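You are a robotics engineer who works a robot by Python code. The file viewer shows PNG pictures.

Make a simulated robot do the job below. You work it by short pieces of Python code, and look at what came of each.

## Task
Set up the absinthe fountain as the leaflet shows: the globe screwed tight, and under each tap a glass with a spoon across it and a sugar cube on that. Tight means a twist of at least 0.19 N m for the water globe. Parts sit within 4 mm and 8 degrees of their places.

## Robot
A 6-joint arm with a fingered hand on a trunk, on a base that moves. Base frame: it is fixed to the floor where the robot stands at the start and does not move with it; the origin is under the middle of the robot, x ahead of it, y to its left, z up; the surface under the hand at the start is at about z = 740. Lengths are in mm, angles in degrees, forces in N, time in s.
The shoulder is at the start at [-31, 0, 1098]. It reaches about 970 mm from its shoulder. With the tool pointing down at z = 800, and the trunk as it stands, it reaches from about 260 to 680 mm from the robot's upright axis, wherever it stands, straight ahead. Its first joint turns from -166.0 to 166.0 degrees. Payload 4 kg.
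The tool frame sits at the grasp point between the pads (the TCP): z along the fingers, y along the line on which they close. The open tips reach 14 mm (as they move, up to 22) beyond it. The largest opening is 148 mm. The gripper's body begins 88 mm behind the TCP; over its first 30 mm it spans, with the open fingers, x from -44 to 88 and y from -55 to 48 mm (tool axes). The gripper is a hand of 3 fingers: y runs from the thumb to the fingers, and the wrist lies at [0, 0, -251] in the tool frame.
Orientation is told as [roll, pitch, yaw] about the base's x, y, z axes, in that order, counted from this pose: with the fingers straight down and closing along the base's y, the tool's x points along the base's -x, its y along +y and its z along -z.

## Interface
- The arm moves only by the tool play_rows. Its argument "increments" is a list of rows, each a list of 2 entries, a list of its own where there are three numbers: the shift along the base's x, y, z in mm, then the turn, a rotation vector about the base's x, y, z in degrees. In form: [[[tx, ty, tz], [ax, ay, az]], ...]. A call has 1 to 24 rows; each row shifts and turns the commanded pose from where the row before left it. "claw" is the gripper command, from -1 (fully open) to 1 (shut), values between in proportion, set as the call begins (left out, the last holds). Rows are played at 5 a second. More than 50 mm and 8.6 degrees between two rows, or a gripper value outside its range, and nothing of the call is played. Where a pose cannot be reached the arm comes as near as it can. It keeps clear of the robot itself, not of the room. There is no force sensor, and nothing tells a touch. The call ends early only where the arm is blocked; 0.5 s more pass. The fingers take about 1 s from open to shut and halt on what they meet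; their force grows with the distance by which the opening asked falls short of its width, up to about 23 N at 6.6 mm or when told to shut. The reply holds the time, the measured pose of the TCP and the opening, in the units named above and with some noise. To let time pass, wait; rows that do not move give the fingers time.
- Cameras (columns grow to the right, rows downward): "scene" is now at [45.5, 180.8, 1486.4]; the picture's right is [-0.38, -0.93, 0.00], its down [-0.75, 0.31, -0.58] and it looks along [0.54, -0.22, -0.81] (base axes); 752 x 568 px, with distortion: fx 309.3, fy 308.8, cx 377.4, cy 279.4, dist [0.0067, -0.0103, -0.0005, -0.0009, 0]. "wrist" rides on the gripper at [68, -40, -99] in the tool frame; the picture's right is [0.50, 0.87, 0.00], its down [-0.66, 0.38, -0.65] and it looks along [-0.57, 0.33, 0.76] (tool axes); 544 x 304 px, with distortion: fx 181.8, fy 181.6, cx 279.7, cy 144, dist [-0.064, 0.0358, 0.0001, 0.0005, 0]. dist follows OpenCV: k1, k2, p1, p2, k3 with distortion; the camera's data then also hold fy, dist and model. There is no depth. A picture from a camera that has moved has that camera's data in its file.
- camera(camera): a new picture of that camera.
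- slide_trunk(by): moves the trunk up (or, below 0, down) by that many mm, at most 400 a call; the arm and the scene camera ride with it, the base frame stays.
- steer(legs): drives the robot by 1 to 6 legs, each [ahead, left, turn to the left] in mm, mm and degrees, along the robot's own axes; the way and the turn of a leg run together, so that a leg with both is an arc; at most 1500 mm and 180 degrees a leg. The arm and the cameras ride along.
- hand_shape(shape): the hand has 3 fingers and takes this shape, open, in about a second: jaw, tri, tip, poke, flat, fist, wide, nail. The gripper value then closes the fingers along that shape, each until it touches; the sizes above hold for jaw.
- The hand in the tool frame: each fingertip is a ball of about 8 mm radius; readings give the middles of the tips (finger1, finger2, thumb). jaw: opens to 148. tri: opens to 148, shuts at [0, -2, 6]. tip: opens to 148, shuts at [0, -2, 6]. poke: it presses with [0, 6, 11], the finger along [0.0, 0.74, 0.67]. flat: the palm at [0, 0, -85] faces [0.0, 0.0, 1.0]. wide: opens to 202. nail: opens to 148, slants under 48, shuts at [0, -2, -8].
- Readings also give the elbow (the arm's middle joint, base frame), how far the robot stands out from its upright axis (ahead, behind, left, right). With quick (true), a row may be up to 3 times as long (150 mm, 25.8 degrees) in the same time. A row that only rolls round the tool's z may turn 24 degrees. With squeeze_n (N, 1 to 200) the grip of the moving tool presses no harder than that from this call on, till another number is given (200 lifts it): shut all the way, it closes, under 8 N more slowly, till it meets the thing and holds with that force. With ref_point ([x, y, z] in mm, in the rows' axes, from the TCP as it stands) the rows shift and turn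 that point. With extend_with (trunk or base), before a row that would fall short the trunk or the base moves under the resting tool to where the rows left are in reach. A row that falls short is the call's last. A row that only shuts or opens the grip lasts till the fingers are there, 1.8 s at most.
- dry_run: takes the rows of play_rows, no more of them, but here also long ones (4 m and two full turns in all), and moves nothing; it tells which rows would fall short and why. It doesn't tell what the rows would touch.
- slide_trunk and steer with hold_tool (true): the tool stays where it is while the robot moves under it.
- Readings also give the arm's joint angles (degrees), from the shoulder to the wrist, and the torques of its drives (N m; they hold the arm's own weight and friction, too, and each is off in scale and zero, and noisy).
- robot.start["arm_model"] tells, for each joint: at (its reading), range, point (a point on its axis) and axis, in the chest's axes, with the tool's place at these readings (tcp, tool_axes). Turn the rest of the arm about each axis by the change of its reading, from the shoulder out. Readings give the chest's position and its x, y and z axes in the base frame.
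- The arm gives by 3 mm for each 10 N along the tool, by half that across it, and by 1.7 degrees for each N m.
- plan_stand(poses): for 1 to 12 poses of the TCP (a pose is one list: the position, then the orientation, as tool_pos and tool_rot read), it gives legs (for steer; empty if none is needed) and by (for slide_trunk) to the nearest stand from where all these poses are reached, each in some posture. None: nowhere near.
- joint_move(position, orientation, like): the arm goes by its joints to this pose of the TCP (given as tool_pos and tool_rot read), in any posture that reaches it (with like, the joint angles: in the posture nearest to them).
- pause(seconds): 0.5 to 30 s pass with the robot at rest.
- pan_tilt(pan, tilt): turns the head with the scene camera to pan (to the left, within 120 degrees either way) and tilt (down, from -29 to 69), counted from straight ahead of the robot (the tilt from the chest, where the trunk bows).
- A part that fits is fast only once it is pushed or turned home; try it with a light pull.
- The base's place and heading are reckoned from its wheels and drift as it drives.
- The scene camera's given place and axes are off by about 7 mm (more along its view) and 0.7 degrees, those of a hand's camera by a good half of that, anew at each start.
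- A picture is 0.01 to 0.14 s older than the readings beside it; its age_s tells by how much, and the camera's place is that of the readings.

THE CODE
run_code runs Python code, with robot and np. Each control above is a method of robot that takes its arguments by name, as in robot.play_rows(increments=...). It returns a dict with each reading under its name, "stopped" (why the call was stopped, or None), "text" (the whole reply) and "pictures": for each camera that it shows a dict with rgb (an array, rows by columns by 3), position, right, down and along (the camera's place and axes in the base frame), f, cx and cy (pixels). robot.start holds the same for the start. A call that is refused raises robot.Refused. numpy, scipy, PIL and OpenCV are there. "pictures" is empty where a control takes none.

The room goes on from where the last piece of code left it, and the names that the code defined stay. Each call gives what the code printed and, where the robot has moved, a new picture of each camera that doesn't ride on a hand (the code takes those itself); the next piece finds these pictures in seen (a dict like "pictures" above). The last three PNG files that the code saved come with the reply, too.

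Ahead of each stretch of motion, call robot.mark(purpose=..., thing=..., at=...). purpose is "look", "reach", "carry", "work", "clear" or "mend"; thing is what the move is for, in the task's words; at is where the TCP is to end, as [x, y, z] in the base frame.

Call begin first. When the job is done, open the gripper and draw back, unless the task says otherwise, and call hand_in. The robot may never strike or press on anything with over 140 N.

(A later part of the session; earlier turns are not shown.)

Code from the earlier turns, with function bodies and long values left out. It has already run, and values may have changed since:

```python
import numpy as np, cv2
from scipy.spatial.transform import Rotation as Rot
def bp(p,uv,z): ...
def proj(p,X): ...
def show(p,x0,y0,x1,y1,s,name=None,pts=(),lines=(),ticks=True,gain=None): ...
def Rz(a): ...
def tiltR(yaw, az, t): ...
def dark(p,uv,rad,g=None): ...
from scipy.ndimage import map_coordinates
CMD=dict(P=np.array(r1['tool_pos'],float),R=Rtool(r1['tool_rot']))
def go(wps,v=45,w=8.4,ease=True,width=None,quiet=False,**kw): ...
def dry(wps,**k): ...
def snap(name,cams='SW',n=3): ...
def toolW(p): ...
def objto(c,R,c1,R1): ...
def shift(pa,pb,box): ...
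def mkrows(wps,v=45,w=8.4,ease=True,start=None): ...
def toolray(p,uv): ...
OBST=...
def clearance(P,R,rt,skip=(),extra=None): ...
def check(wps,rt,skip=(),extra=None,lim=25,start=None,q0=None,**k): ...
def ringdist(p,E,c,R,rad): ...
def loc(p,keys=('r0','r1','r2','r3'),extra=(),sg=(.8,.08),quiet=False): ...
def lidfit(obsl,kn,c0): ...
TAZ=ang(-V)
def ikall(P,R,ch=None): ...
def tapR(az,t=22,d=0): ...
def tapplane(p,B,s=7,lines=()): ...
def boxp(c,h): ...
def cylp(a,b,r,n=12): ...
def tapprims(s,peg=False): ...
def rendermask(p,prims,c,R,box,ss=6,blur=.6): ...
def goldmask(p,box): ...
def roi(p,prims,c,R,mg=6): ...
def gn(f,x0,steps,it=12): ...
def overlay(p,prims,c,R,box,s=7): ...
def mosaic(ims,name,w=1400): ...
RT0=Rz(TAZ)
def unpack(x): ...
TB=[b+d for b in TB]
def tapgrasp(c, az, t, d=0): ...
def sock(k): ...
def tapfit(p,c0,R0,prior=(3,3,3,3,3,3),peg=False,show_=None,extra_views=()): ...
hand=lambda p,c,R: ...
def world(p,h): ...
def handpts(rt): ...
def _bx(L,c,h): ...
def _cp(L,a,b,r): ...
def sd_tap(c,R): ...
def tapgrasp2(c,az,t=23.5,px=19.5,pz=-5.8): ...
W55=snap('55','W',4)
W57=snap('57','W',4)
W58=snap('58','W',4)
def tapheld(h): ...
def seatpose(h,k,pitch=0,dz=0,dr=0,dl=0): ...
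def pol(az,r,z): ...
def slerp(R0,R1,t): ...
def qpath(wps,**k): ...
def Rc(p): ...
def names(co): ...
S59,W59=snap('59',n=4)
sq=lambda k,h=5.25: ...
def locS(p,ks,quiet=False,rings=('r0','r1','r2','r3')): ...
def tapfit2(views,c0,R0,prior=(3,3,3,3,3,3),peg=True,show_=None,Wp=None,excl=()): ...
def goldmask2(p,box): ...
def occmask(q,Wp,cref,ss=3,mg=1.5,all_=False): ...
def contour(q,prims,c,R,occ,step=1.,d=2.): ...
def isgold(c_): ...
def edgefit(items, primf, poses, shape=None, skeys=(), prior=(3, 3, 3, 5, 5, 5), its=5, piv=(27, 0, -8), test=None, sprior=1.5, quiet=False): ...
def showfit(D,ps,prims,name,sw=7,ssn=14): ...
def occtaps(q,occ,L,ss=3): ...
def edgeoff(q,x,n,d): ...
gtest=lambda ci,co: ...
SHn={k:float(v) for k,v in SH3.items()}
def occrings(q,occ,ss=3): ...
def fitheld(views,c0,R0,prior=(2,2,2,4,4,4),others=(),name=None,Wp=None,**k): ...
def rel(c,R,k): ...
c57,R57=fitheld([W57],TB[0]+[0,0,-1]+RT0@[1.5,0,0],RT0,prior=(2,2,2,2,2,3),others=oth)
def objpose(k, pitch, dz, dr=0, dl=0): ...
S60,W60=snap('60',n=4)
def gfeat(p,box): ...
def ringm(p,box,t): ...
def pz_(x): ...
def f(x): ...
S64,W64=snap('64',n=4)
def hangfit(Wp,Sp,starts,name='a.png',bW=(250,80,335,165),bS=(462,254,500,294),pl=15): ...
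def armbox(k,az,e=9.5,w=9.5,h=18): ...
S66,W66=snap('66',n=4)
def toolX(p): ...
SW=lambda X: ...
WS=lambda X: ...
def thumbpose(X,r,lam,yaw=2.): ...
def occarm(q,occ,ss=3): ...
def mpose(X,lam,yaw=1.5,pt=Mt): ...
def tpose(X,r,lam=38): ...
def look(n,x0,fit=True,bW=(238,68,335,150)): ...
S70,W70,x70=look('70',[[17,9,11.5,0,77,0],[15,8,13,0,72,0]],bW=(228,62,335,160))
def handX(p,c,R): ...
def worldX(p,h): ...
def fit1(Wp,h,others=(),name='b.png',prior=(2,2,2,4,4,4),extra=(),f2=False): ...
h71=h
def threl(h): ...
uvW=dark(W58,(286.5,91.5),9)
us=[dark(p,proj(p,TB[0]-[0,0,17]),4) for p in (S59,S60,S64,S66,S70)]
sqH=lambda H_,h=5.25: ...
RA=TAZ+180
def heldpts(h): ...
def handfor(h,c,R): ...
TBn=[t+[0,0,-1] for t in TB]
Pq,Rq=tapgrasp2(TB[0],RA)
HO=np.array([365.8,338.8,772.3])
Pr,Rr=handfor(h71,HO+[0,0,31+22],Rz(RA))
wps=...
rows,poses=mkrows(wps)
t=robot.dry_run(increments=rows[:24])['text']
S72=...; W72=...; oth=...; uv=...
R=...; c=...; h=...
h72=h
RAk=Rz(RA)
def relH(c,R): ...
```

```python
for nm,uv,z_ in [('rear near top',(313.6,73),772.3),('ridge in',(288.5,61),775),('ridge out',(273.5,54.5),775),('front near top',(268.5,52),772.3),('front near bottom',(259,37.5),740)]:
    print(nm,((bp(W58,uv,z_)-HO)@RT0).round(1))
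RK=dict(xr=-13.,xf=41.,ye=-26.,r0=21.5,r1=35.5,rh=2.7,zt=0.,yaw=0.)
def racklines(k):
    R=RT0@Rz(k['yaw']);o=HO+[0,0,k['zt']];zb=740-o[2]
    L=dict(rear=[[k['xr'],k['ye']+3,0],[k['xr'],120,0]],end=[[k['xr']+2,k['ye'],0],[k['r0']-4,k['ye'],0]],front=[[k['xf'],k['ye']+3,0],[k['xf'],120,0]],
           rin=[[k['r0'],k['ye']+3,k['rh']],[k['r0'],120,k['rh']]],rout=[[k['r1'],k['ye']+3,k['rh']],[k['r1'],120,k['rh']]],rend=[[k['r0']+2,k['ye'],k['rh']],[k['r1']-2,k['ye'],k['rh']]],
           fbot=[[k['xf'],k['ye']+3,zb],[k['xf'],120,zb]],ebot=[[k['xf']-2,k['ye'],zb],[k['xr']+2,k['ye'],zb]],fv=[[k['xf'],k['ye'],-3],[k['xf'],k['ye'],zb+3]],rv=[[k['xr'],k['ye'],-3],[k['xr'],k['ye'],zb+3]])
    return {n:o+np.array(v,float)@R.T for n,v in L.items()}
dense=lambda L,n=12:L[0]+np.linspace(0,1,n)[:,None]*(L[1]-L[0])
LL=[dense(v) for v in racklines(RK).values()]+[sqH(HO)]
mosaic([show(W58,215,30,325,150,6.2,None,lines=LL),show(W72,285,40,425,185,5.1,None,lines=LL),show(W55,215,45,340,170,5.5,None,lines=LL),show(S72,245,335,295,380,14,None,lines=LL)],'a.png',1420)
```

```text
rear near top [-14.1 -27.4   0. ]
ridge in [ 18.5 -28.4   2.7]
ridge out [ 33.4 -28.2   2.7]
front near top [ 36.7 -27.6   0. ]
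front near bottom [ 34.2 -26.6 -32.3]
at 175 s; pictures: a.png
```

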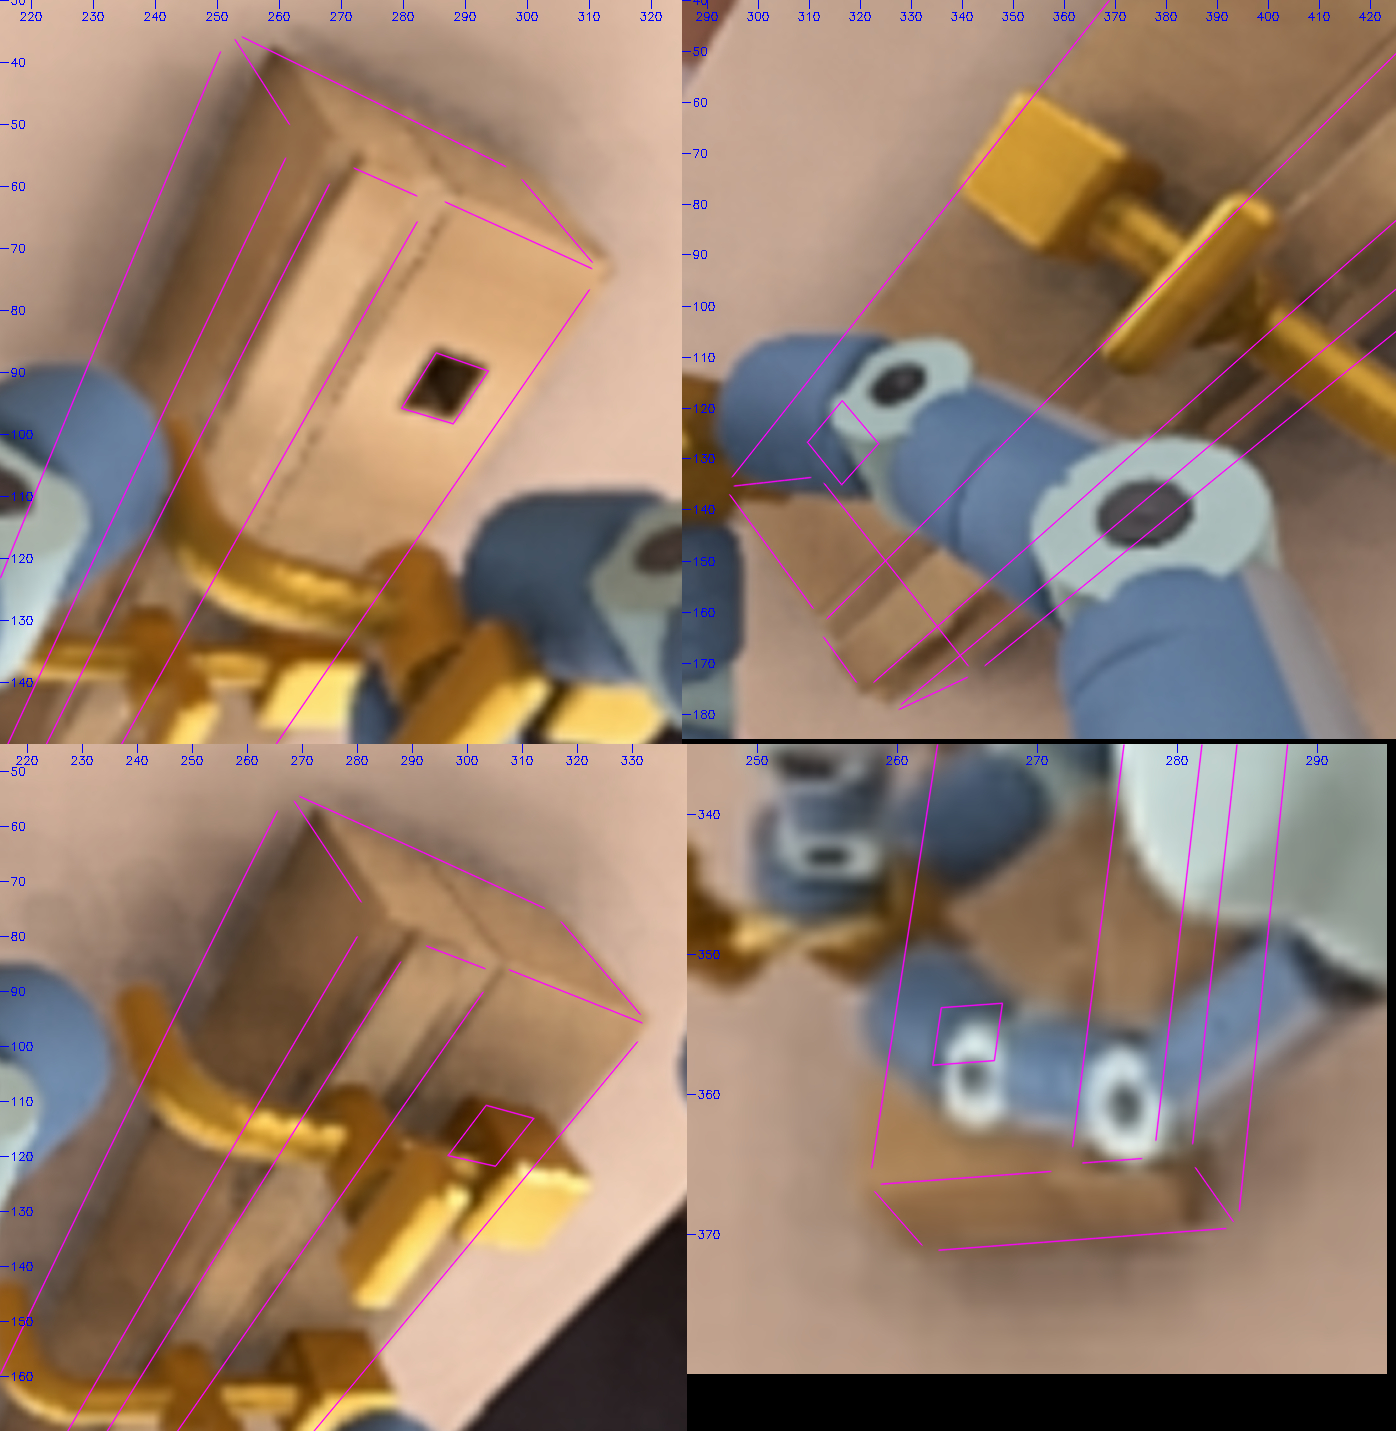

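```python
def snapline(p,A,B,n=25,d=3.,feat=None):
    X=np.array(A,float)+np.linspace(0,1,n)[:,None]*(np.array(B,float)-A);uv=proj(p,X);e=np.gradient(uv,axis=0);N=np.stack([e[:,1],-e[:,0]],1);N/=np.linalg.norm(N,axis=1)[:,None]
    a=p['rgb'].astype(float);g=(feat or (lambda a:a[...,2]))(a)
    for it in range(3):
        s=np.linspace(-d,d,25);Pn=uv[:,None]+s[None,:,None]*N[:,None];v=map_coordinates(g,[Pn[...,1],Pn[...,0]],order=1)
        ci=v[:,:4].mean(1);co=v[:,-4:].mean(1);al=np.clip((v-ci[:,None])/(co-ci+1e-6)[:,None],0,1);o=d-np.trapezoid(al,s,axis=1);uv=uv+N*np.median(o)
    return uv+N*(o-np.median(o))[:,None]
RP=lambda x,y,z=0:HO+RT0@[x,y,z]
def rackedges(p,rear,end,z=772.3):
    a=snapline(p,RP(-14.2,rear[0]),RP(-14.2,rear[1]));b=snapline(p,RP(end[0],-27.3),RP(end[1],-27.3)) if end else None
    A=np.array([(bp(p,u,z)-HO)@RT0 for u in a]);out=[np.polyfit(A[:,1],A[:,0],1)]
    if end: B=np.array([(bp(p,u,z)-HO)@RT0 for u in b]);out.append((np.median(B[:,1]),B[:,1].std()))
    print(p['name'],z,'rear slope %.1f deg, x at hole %.2f, mid %.2f'%(np.degrees(out[0][0]),out[0][1],np.median(A[:,0])),'end',np.round(out[1],2) if end else '', 'cam',((p['position']-HO)@RT0).round(0))
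    return out
for z_ in (772.3,773.3):
    rackedges(W58,(-22,22),None,z_);print('  hole',((bp(W58,uvW,z_)-HO)@RT0).round(2))
    rackedges(W72,(18,40),(0,16),z_);rackedges(W72,(75,105),None,z_)
ps,s=edgefit([(W72,0,occmask(W72,W72,TB[1]))],lambda s:tapprims(s),[(TBn[1],RT0@Rz(4))],SHn,prior=(2,2,2,1,1,2),test=gtest,piv=(0,0,-8))
print('tap1 block',((ps[0][0]-HO)@RT0).round(1));showfit(edgefit.D,ps,tapprims(s),'b.png')
show(W58,255,40,320,100,16,'a.png',lines=[[RP(x,-27.3) for x in (-14,0,18)],[RP(x,-25.3) for x in (-14,0,18)],[RP(-14.2,y) for y in (-27,0,20)]],gain=(110,255));
```

```text
W58 772.3 rear slope -1.3 deg, x at hole -15.95, mid -15.65 end  cam [107. -64. 133.]
  hole [ 0.7  -0.81  0.  ]
W72 772.3 rear slope 0.1 deg, x at hole -12.41, mid -12.36 end [-26.77   0.2 ] cam [ 61.  70. 139.]
W72 772.3 rear slope -4.5 deg, x at hole -7.29, mid -13.95 end  cam [ 61.  70. 139.]
W58 773.3 rear slope -1.3 deg, x at hole -15.04, mid -14.73 end  cam [107. -64. 133.]
  hole [ 1.49 -1.29  1.  ]
W72 773.3 rear slope 0.1 deg, x at hole -11.88, mid -11.83 end [-26.08   0.2 ] cam [ 61.  70. 139.]
W72 773.3 rear slope -4.5 deg, x at hole -6.77, mid -13.41 end  cam [ 61.  70. 139.]
 d [ 1.97 -2.07  0.03 -2.42  0.05  1.29] sd [0.06 0.05 0.21 0.18 0.13 0.07]
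 n [308] rms 0.51
tap1 block [ 1.6 54.6 16.2]
at 175 s; pictures: b.png, a.png
```

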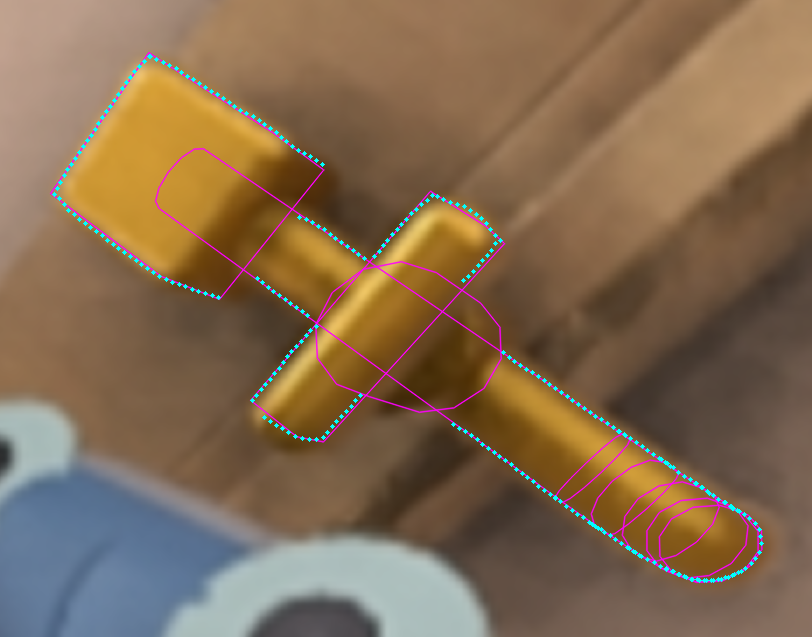

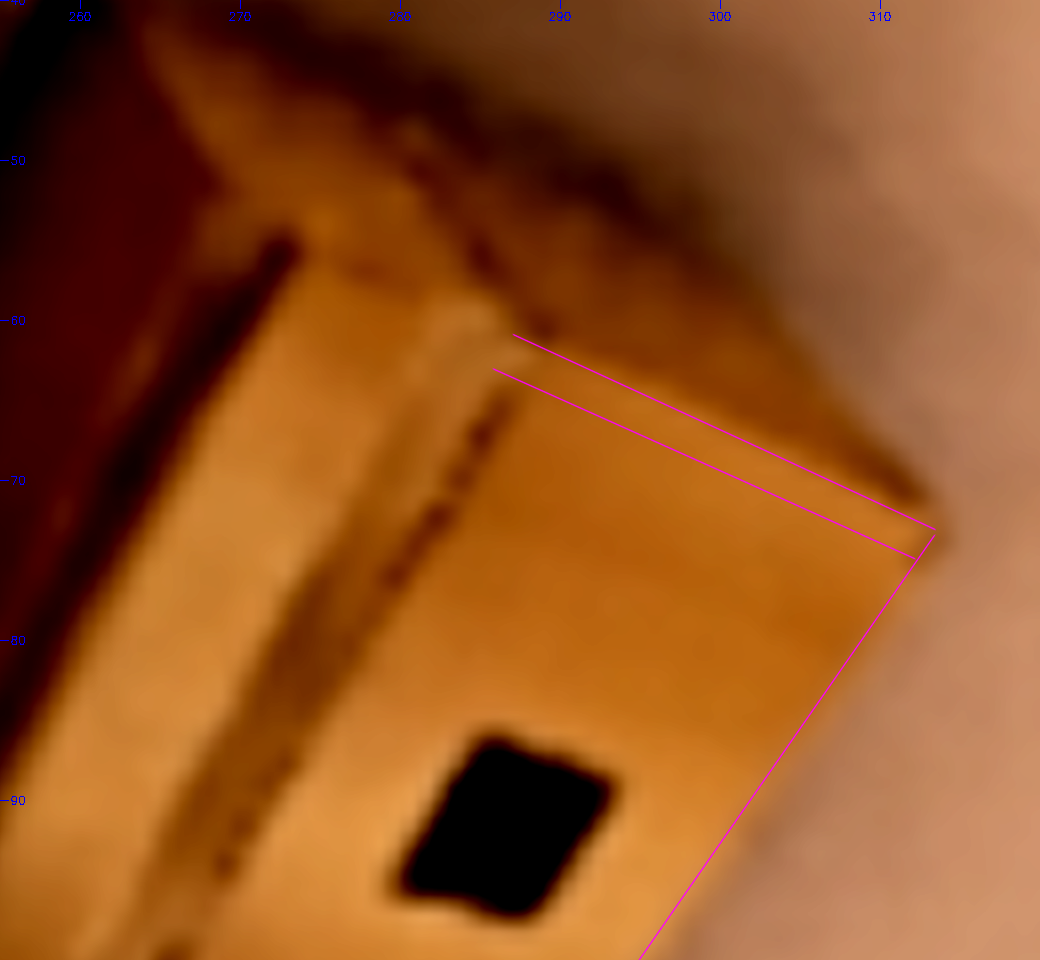

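```python
def pegpose(Ho,Rh,pitch,rollx,d,yaw=0):
    Rt=Rh@Rot.from_euler('yxz',[pitch,rollx,yaw],degrees=True).as_matrix();return Ho+Rh@np.array(d,float)-Rt@[0,0,-31.],Rt
H72=HO+RAk@[-2.3,-0.1,0.2]
P,Rh=objto(c,R,*pegpose(H72,RAk,6,-5,[-1.2,-1.0,3.2]))
for dz in (0,-6,-11): print(dz,{k:(round(float(v[0]),1),str(v[1])) for k,v in clearance(P+[0,0,dz],Rh,[15,15,14]).items() if v[0]<25})
go([(P,Rh,6)],v=6,w=2.5,ease=False)
def lookrack(n,h):
    Sp,Wp=snap(n,n=4)
    c,R,h=fit1(Wp,h,others=oth,prior=(1,1,1,5,5,5));c,R,h=fit1(Wp,h,others=oth,prior=(.5,.5,.5,5,5,5));threl(h)
    ps,s=edgefit([(Wp,0,occmask(Wp,Wp,TB[1]))],lambda s:tapprims(s),[(TBn[1]+RT0@[1.5,-1.5,0],RT0@Rz(5))],SHn,prior=(2,2,2,2,1,2),test=gtest,piv=(0,0,-8),quiet=True)
    t1=(ps[0][0]-HO)@RT0;print('tap1 block',t1.round(1))
    Hn=HO+RT0@(t1-[1.6,54.6,16.2]+[2.3,0.1,0.2])
    print('angles',Rot.from_matrix(RAk.T@R).as_euler('yxz',degrees=True).round(1),'peg tip rel hole',((c+R@[0,0,-31]-Hn)@RAk).round(1))
    uv=proj(Sp,HO)
    mosaic([show(Wp,225,55,415,195,4,None,lines=[sqH(Hn)]),show(Sp,uv[0]-32,uv[1]-25,uv[0]+25,uv[1]+22,11.5,None,lines=[sqH(HO)])],'a.png',1420)
    return Sp,Wp,c,R,h,Hn
S73,W73,c,R,h73,H73=lookrack('73',h72)
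```

```text
0 {'tap1': (8.3, 'f1mid'), 'rack': (10.8, 'f2dist')}
-6 {'tap1': (8.3, 'f1mid'), 'rack': (4.8, 'f2dist')}
-11 {'tap1': (8.3, 'f1mid'), 'rack': (-0.2, 'f2dist')}
t 176.6 pos [366.7, 330.0, 804.4] rot [-57.9, 4.7, -161.9] err [-0.18 -0.66  0.1 ] [-0.26 -0.13  0.19] w 20.3  
  tips [[13.0, 4.9, 5.6], [-13.8, 6.2, 5.2], [-0.1, -14.8, 2.8]] q [-19.3, 47.3, 0.0, 120.5, 128.9, 53.5, -4.2] tau [-0.93, -18.52, -0.56, -2.52, 0.05, 1.05, -0.04]
 d [ 1.09  0.81 -0.99  0.05  0.45 -0.41] sd [0.29 0.22 0.24 0.42 0.21 0.2 ]
 n [147] rms 0.43
 tips in tap [array([ -6.3, -14.8,  -9.9]), array([ -7. ,  12. , -10.8]), array([-0.3, -1.9,  9.2])]
 d [ 0.15  0.11 -0.11 -0.06 -0.01 -0.04] sd [0.23 0.18 0.2  0.42 0.21 0.18]
 n [147] rms 0.43
 tips in tap [array([ -6.4, -15. ,  -9.8]), array([ -7.2,  11.8, -10.6]), array([-0.4, -2. ,  9.3])]
hand axis in tap: lean out -64.6  side 0.2 tool x in tap [-0.01 -1.   -0.01]
tap1 block [ 2.4 54.1 17.2]
angles [ 6.7 -5.1 -0.2] peg tip rel hole [ 0.7 -0.1  1.7]
at 177 s; pictures: scene, b.png, a.png
```

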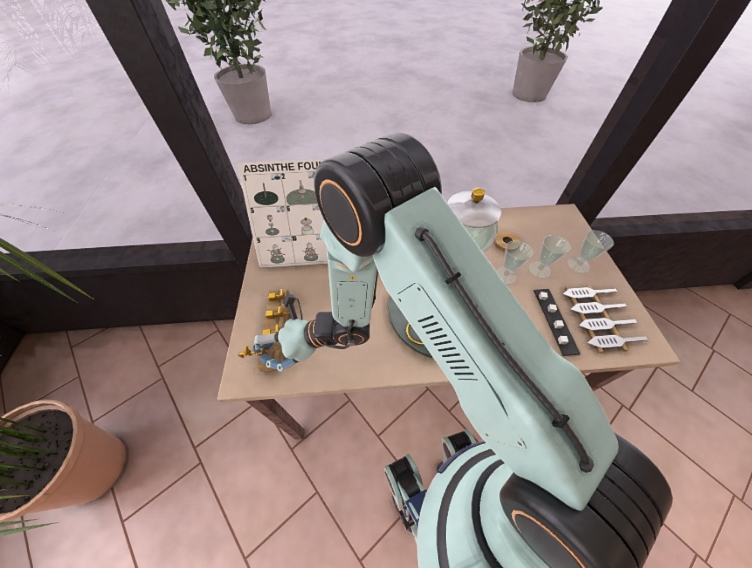

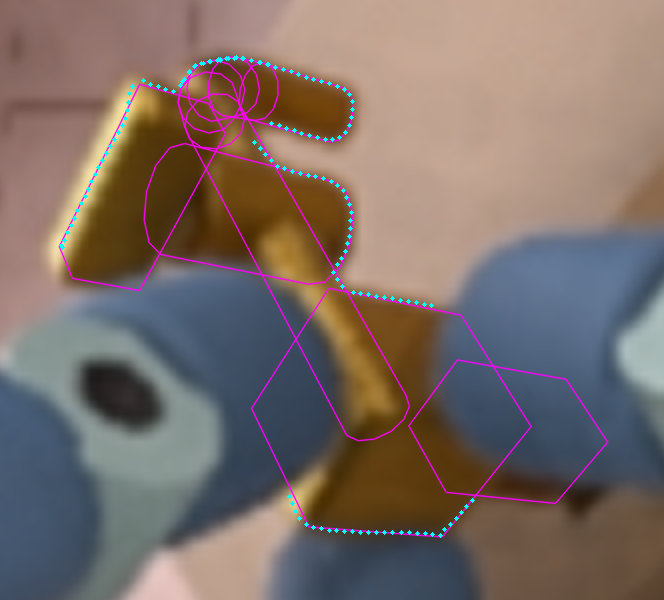

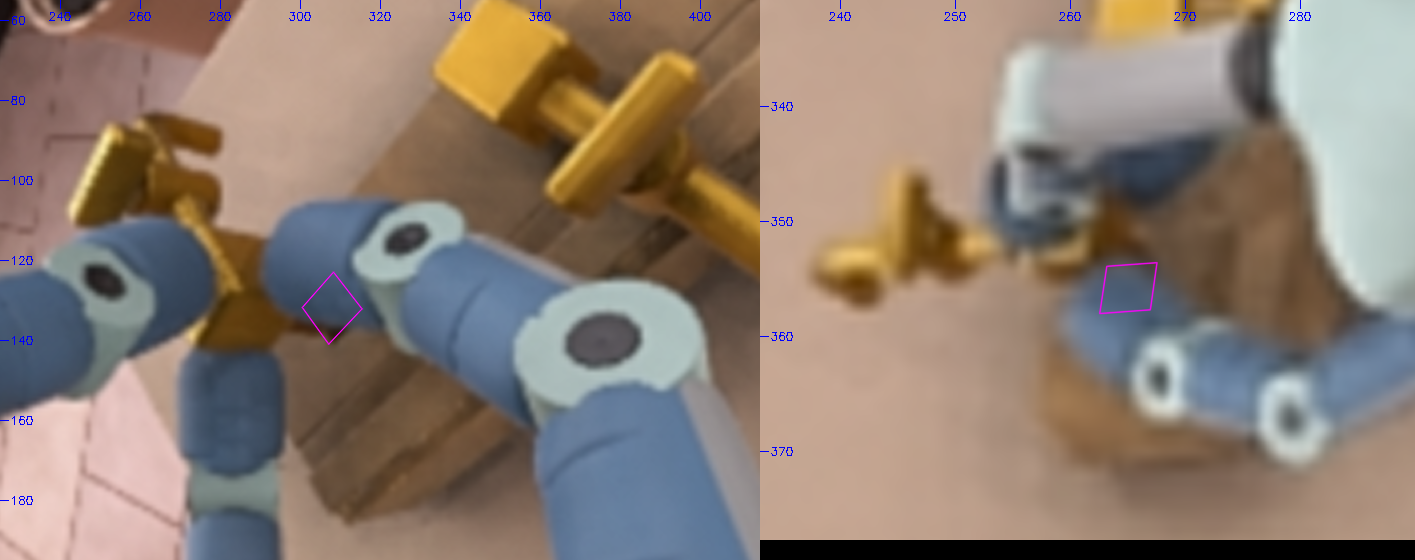

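```python
c_b,R_b=worldX(W73,h72)
pg=lambda c,R,a=4.9,z_=-31:[c+R@[i*a,j*a,z_] for i,j in [(1,1),(1,-1),(-1,-1),(-1,1),(1,1)]]
pe=lambda c,R,a=4.9:[[c+R@[i*a,j*a,-16],c+R@[i*a,j*a,-31]] for i,j in [(1,1),(1,-1),(-1,-1),(-1,1)]]
mosaic([show(W73,288,122,322,150,20,None,gain=(10,130)),show(W73,288,122,322,150,20,None,gain=(10,130),lines=[sqH(H73),pg(c,R)]+pe(c,R)),show(W73,288,122,322,150,20,None,gain=(10,130),lines=[pg(c_b,R_b)]+pe(c_b,R_b)),show(W72,288,122,322,150,20,None,gain=(10,160))],'a.png',1420)
print(((c_b+R_b@[0,0,-31]-H73)@RAk).round(1))
print(proj(W73,H73+RAk@[-5.25,5.25,0]),proj(W73,H73+RAk@[-4.25,5.25,0]),proj(W73,H73+RAk@[-5.25,6.25,0]),proj(W73,H73+RAk@[-5.25,5.25,1]))
```

```text
[-0.3 -1.   2.9]
[307.07 140.92] [306.42 140.02] [306.3  141.73] [306.36 140.87]
at 177 s; pictures: a.png
```

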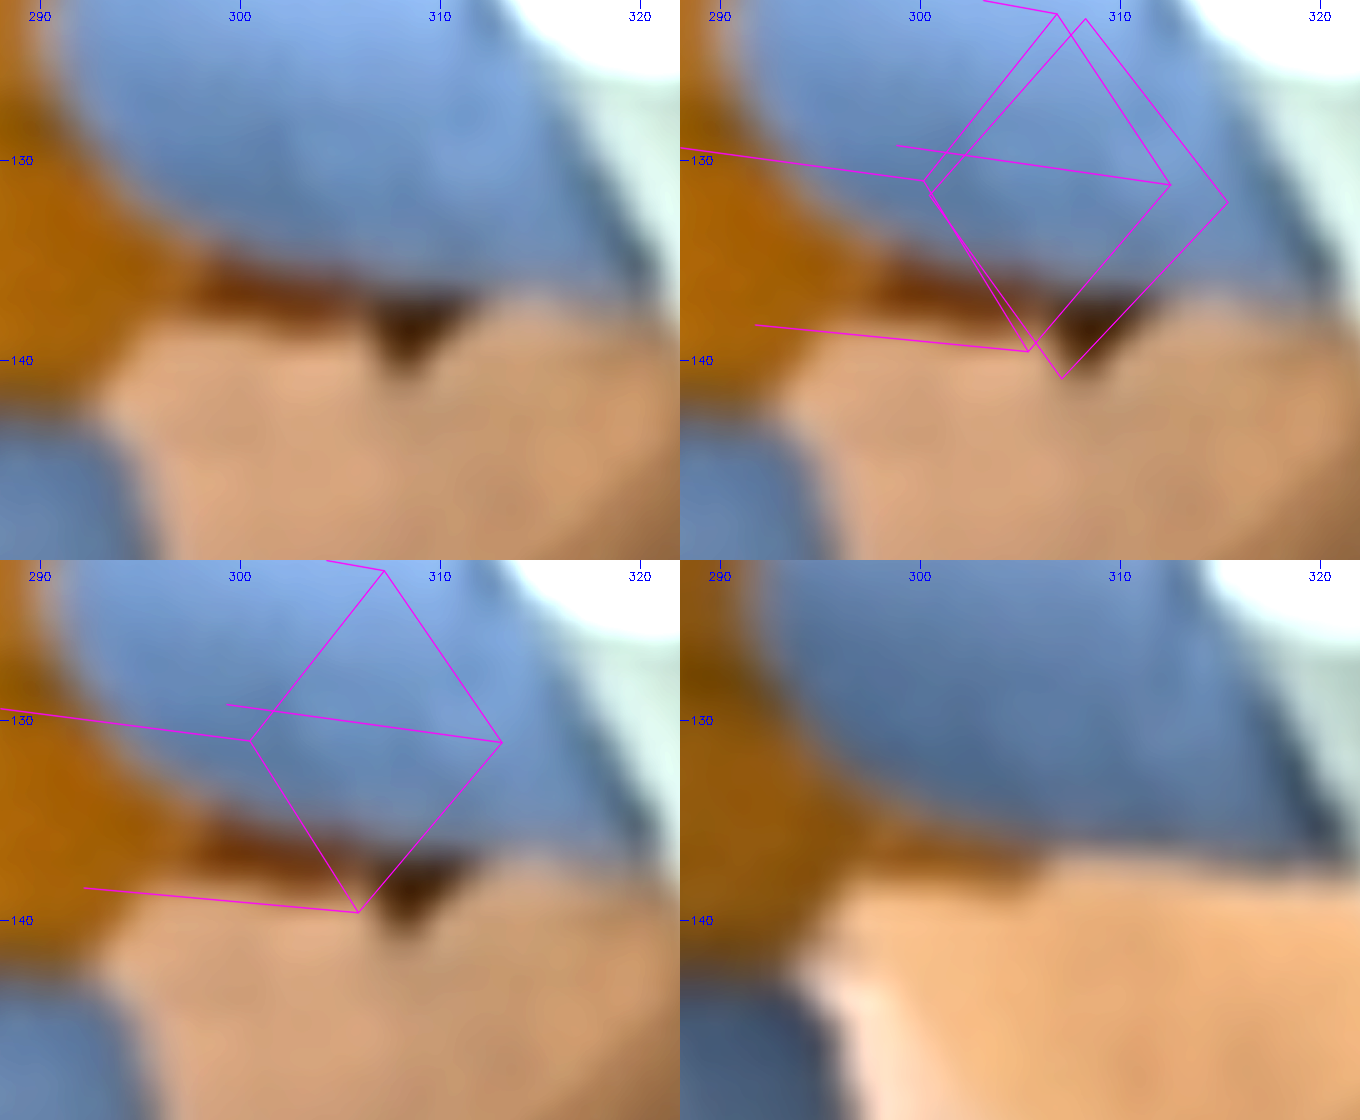

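```python
P0=CMD['P'].copy()
go([(P0+RAk@[-2.6,-0.9,-0.8],None,3),(P0+RAk@[-2.6,-0.9,-3.6],None,1.5)],v=2,ease=False)
S74,W74=snap('74',n=4)
def rackz(Wp):
    ps,s=edgefit([(Wp,0,occmask(Wp,Wp,TB[1]))],lambda s:tapprims(s),[(TBn[1]+RT0@[1.5,-1.5,0],RT0@Rz(5))],SHn,prior=(2,2,2,2,1,2),test=gtest,piv=(0,0,-8),quiet=True)
    return (toolW(Wp)[0]-ps[0][0])@RAk
z73=rackz(W73);print('hand moved',(rackz(W74)-z73).round(2),'tap in hand',shift(W73,W74,(244,86,280,110)).round(2),shift(W73,W74,(276,128,296,145)).round(2))
mosaic([show(W73,288,122,322,150,20,None,gain=(10,130)),show(W74,288,122,322,150,20,None,gain=(10,130))],'a.png',1420)
```

```text
t 177.7 pos [367.9, 327.1, 801.2] rot [-58.1, 4.8, -161.9] err [-0.68 -1.36  0.5 ] [-0.04 -0.17  0.2 ] w 20.2  
  tips [[13.0, 4.9, 5.6], [-13.8, 6.2, 5.2], [-0.1, -14.8, 2.8]] q [-18.9, 47.7, 0.0, 120.5, 128.6, 53.8, -4.5] tau [-0.55, -19.21, -0.54, -1.97, -0.03, 0.98, -0.12]
hand moved [-2.54 -0.4  -2.7 ] tap in hand [1.11 0.16] [-0.05 -0.1 ]
at 178 s; pictures: scene, a.png
```

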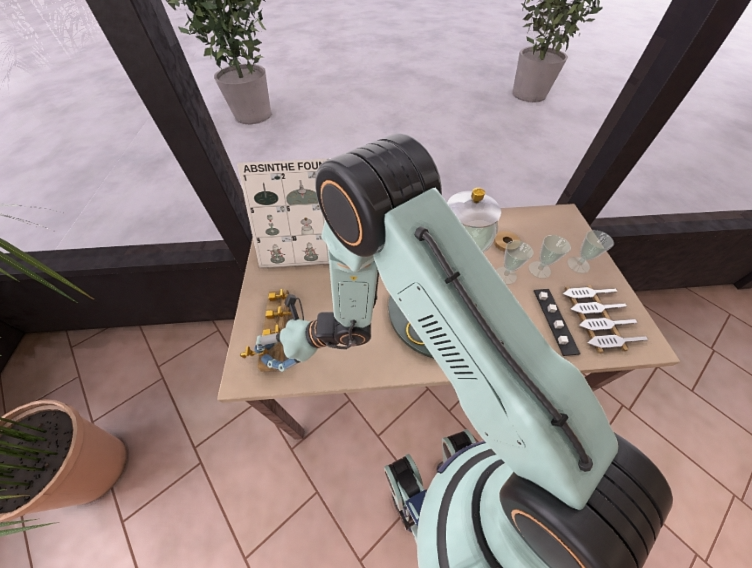

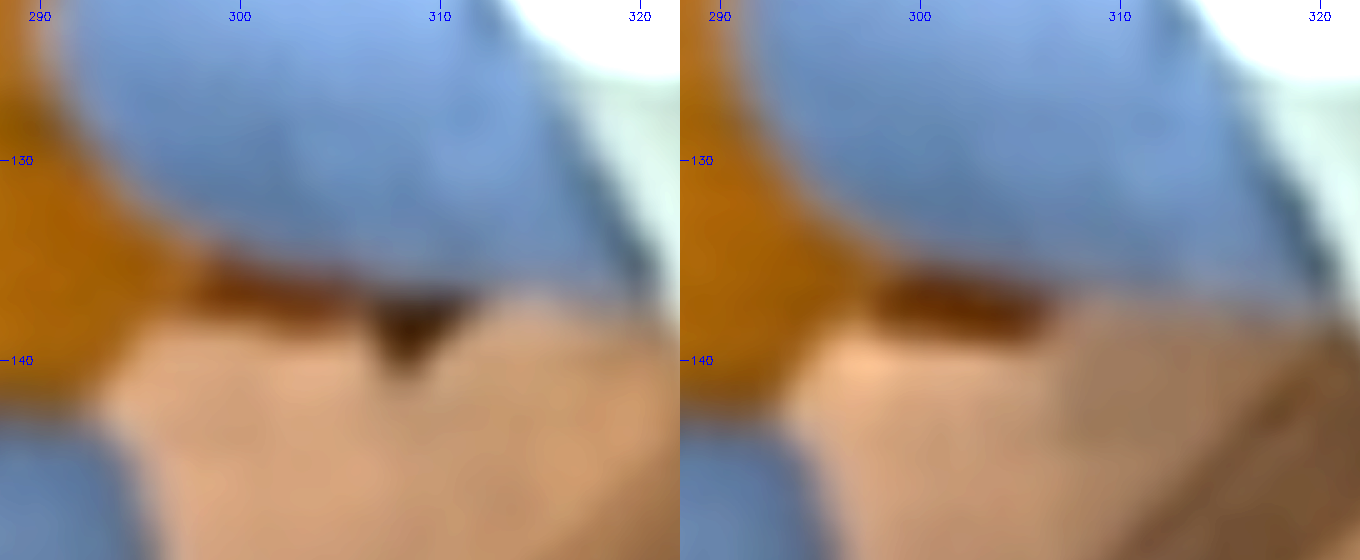

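```python
P0=CMD['P'].copy()
go([(P0+RAk@[2.0,1.3,-0.9],None,1.3),(P0+RAk@[2.1,1.4,-2.4],None,1.3)],v=1.3,ease=False)
S75,W75=snap('75',n=4)
print('hand moved',(rackz(W75)-z73).round(2),'tap in hand',shift(W74,W75,(244,86,280,110)).round(2),shift(W74,W75,(276,128,296,145)).round(2))
mosaic([show(W74,288,122,322,150,20,None,gain=(10,130)),show(W75,288,122,322,150,20,None,gain=(10,130)),show(W74,235,75,335,160,6.8,None),show(W75,235,75,335,160,6.8,None)],'a.png',1420)
```

```text
t 178.8 pos [364.2, 329.2, 798.4] rot [-58.0, 4.6, -161.9] err [-2.38 -0.76  0.1 ] [-0.19 -0.01  0.2 ] w 20.2  
  tips [[12.4, 6.2, 5.3], [-13.8, 6.2, 5.2], [-0.8, -14.2, 3.0]] q [-19.3, 48.1, 0.0, 120.3, 129.2, 53.9, -4.7] tau [-0.68, -19.03, -0.62, -2.3, 0.08, 1.09, -0.1]
hand moved [-0.01  0.65 -4.6 ] tap in hand [-0.17  0.27] [0.68 0.3 ]
at 179 s; pictures: scene, a.png
```

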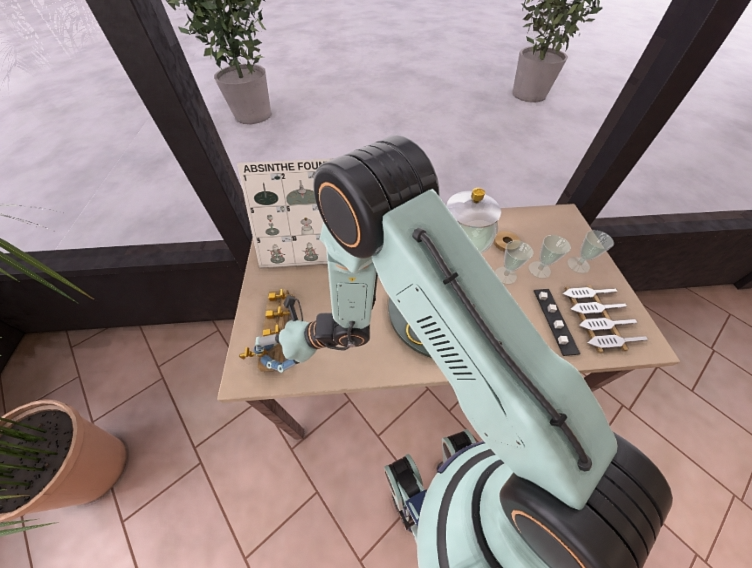

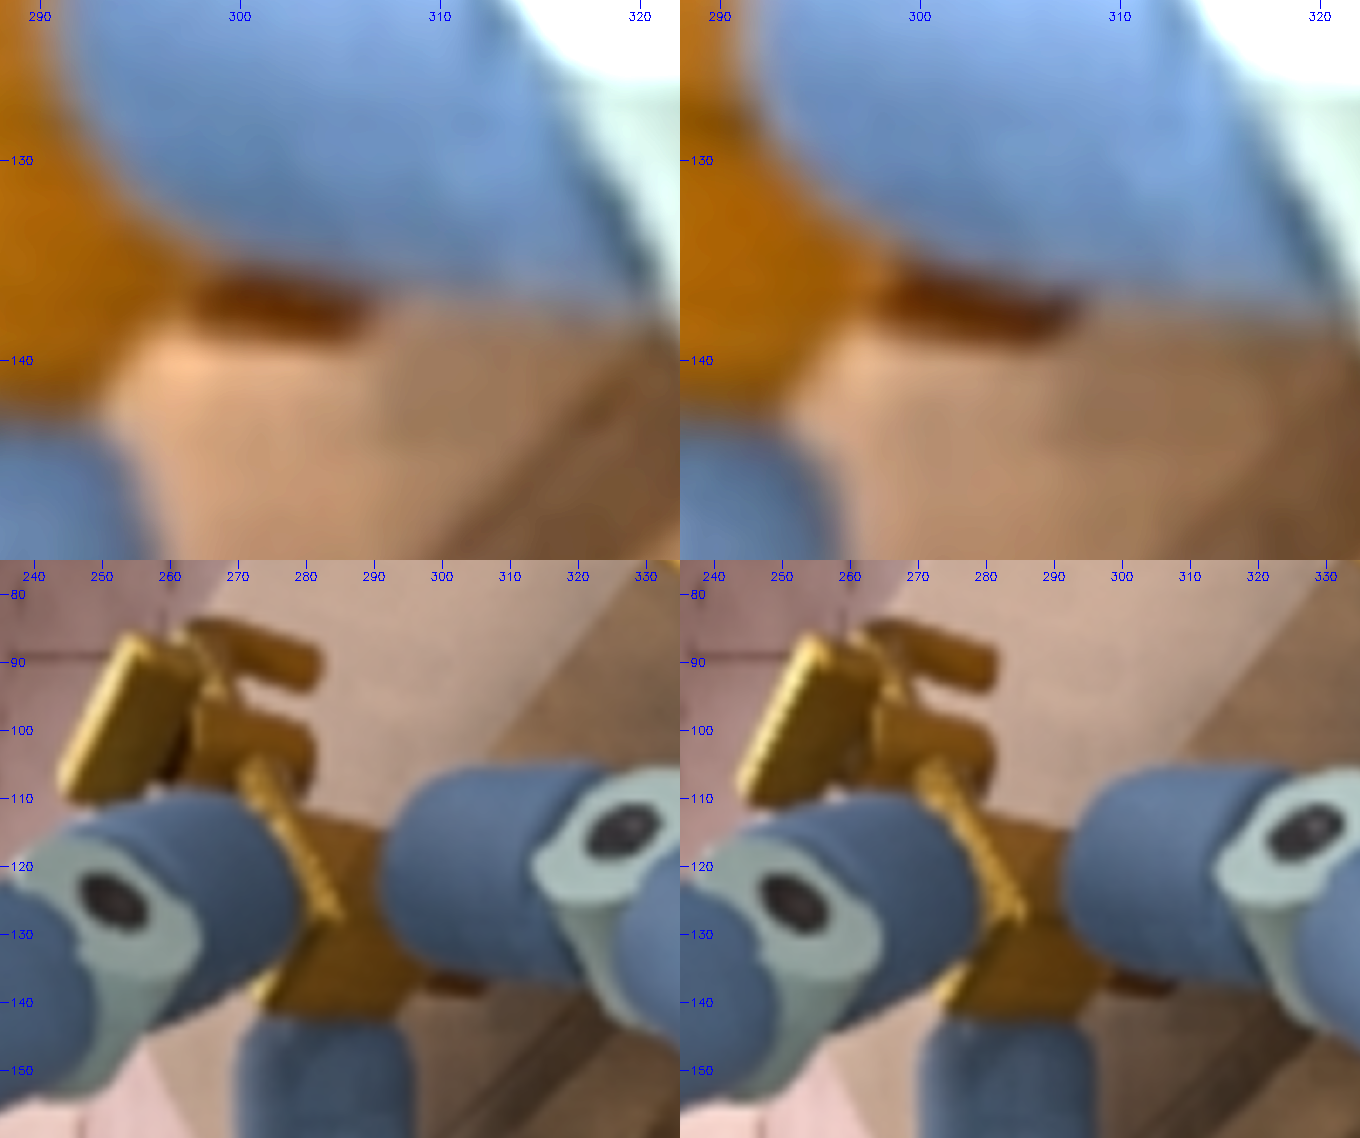

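```python
def turnabout(piv,Rax,pitch=0,rollx=0,yaw=0,d=(0,0,0)):
    dR=Rax@Rot.from_euler('yxz',[pitch,rollx,yaw],degrees=True).as_matrix()@Rax.T
    return piv+dR@(CMD['P']-piv)+Rax@np.array(d,float),dR@CMD['R']
piv=CMD['P']+CMD['R']@(h72[0]+h72[1]@[0,0,-28.5])
go([(*turnabout(piv,RAk,-2,2.2,0,[-0.3,-0.3,-1.8]),2),(*turnabout(piv,RAk,-4,4.2,0,[-0.4,-0.5,-5.6]),2)],v=2,w=1.5,ease=False)
S76,W76=snap('76',n=4)
print('hand moved',(rackz(W76)-z73).round(2),'tap in hand',shift(W75,W76,(244,86,280,110)).round(2),shift(W75,W76,(276,128,296,145)).round(2))
c,R,h76=fit1(W76,h72,others=oth,prior=(.3,.3,.3,5,5,5))
print('angles',Rot.from_matrix(RAk.T@R).as_euler('yxz',degrees=True).round(1),'tip',((c+R@[0,0,-31]-toolW(W76)[0])@RAk+rackz(W76)).round(1),' before',((c_b+R_b@[0,0,-31]-toolW(W73)[0])@RAk+z73).round(1))
mosaic([show(W75,288,122,322,150,20,None,gain=(10,130)),show(W76,288,122,322,150,20,None,gain=(10,130)),show(W75,235,75,335,160,6.8,None),show(W76,235,75,335,160,6.8,None)],'a.png',1420)
```

```text
t 180.2 pos [368.6, 329.0, 794.3] rot [-62.3, 0.4, -162.5] err [-0.88  0.34  2.  ] [ 0.22  0.   -0.12] w 20.2  
  tips [[12.4, 6.2, 5.3], [-13.8, 6.2, 5.2], [-0.8, -14.2, 3.0]] q [-17.1, 51.4, 0.0, 118.2, 125.2, 58.9, -0.3] tau [-0.13, -18.3, -0.19, -2.01, -0.02, 0.93, -0.07]
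hand moved [ -1.64  -1.26 -10.32] tap in hand [-1.14  0.03] [-0.04  0.08]
 d [ 0.14  0.25 -0.14  0.46 -0.07  0.55] sd [0.19 0.15 0.16 0.4  0.2  0.17]
 n [141] rms 0.38
 tips in tap [array([ -6.4, -13.4, -11.6]), array([ -5.9,  12.8, -11.5]), array([ 0.7, -0.4,  7.8])]
angles [ 2.  -0.2  0.2] tip [ -0.4  54.6 -23.2]  before [ -1.   53.5 -13.1]
at 180 s; pictures: scene, b.png, a.png
```

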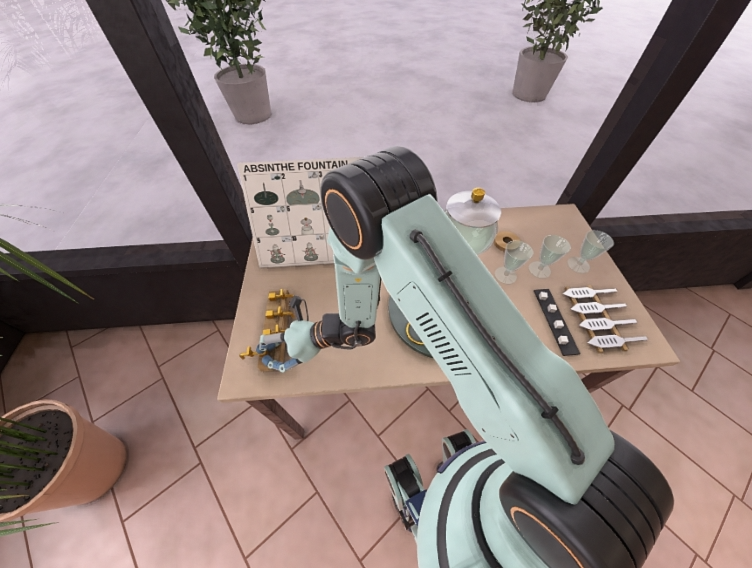

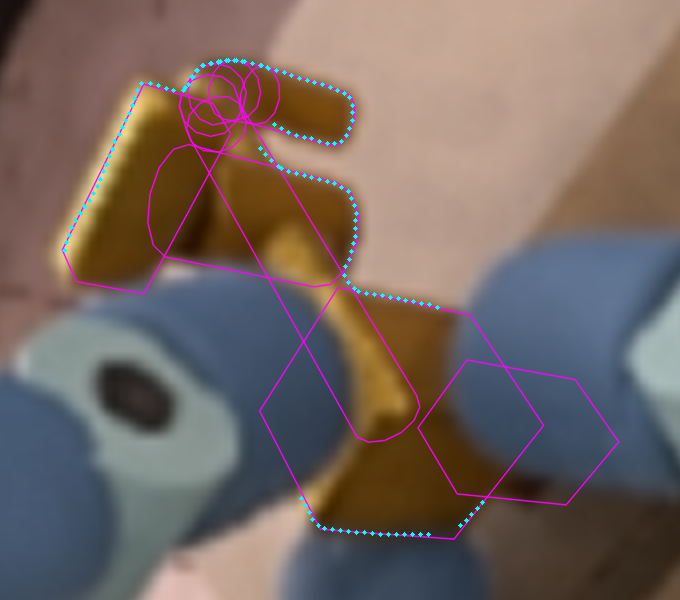

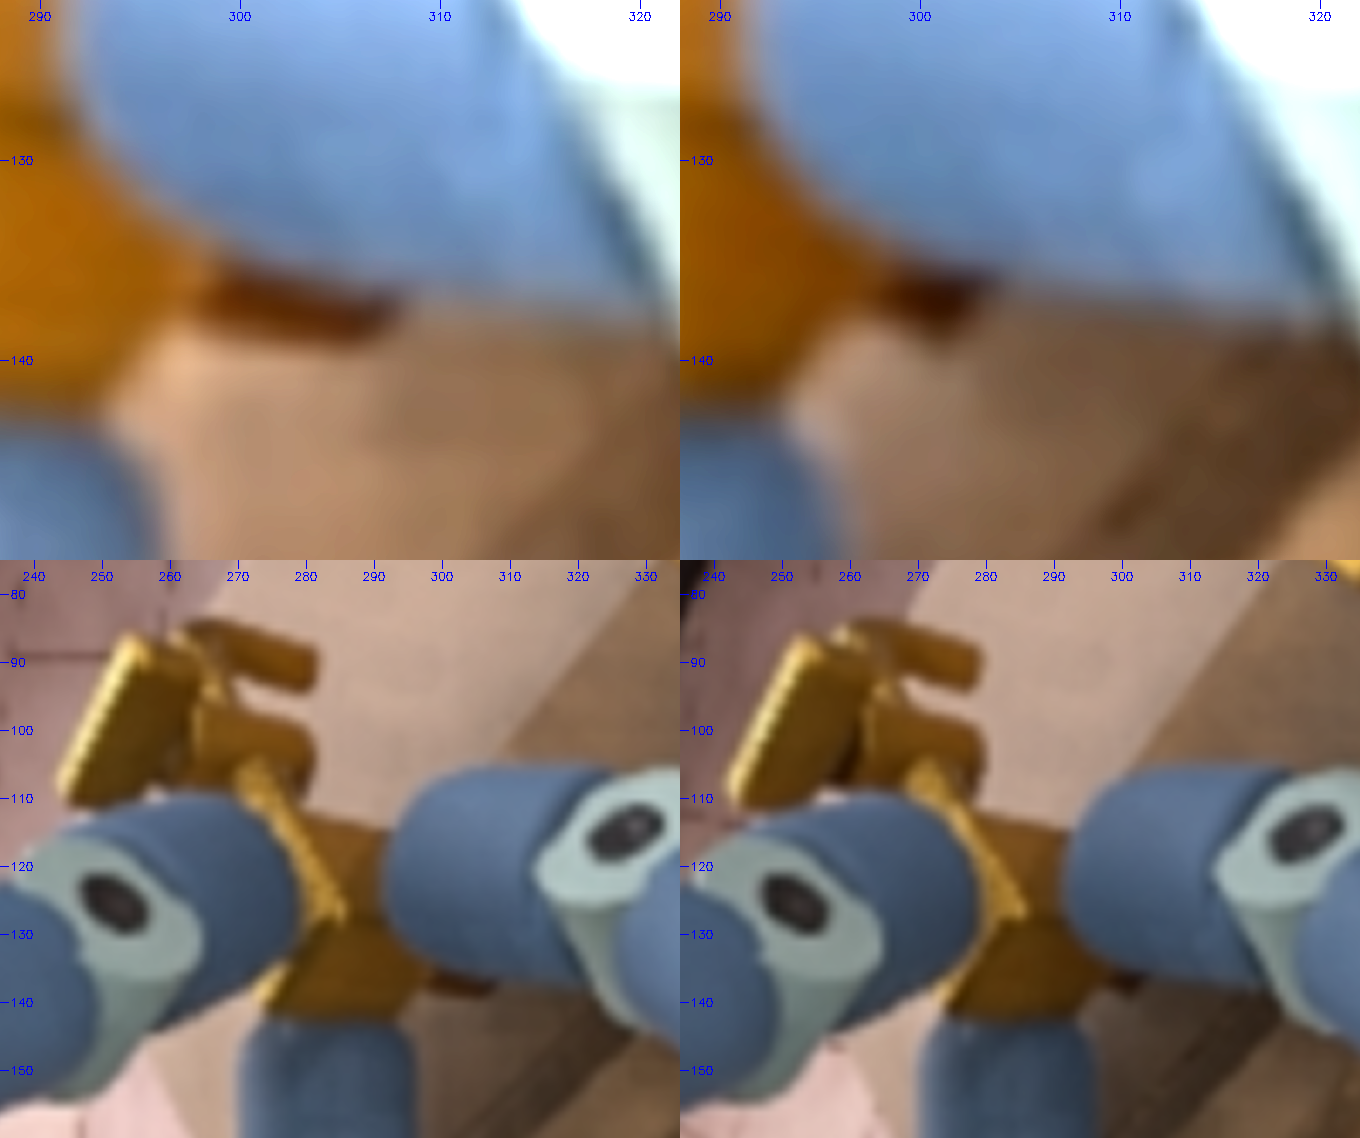

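```python
P0=CMD['P'].copy();Rr0=CMD['R'].copy()
Pg,Rg=tapgrasp2(TB[0],RA)
wps=[(P0+RAk@[-3,0,4.5],Rr0,6),(P0+RAk@[-7,0,22],slerp(Rr0,Rg,.1),12),(P0+RAk@[6,0,42],slerp(Rr0,Rg,.55),12)]
check(wps,20.5,lim=20);dry(wps)
robot.mark(purpose='mend',thing='tap 1 (grip it anew from the spout side)',at=[float(x) for x in np.round(Pg)])
go(wps,width=25)
S77,W77=snap('77',n=4)
uv=proj(S77,HO);pr=tapprims(SHn)
mosaic([overlay(W77,pr,HO+[0,0,16],RAk,(225,55,385,205),4),show(S77,uv[0]-32,uv[1]-25,uv[0]+25,uv[1]+22,13,None)],'a.png',1420)
```

```text
rows 8 ikerr 0.0 armclear 133 qmin [-33.  35. 103.  12.  15.   0.] qmax [-17.  50. 121. 125.  59. 129.] maxstep 18.2
   {'tap1': (7.6, 'f1mid', [370.0, 326.0, 797.0]), 'rack': (2.7, 'f2tip', [370.0, 326.0, 797.0])}
every row is in reach
fingertips at the last pose, as now bent (base frame): [[381.0, 334.0, 828.0], [356.0, 326.0, 828.0], [363.0, 348.0, 835.0]]
t 182.4 pos [367.7, 335.2, 833.2] rot [-14.9, 0.4, -162.0] err [ 0.12  0.84 -1.1 ] [-0.08 -0.1  -0.26] w 26.0  
  tips [[17.1, 9.4, 6.2], [-17.3, 10.2, 4.9], [-0.4, -20.2, 6.0]] q [-33.3, 36.0, 0.0, 103.0, 11.7, 22.2, 129.8] tau [-1.23, -18.44, -0.22, -4.56, 0.15, -0.05, -0.14]
at 182 s; pictures: scene, a.png
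```

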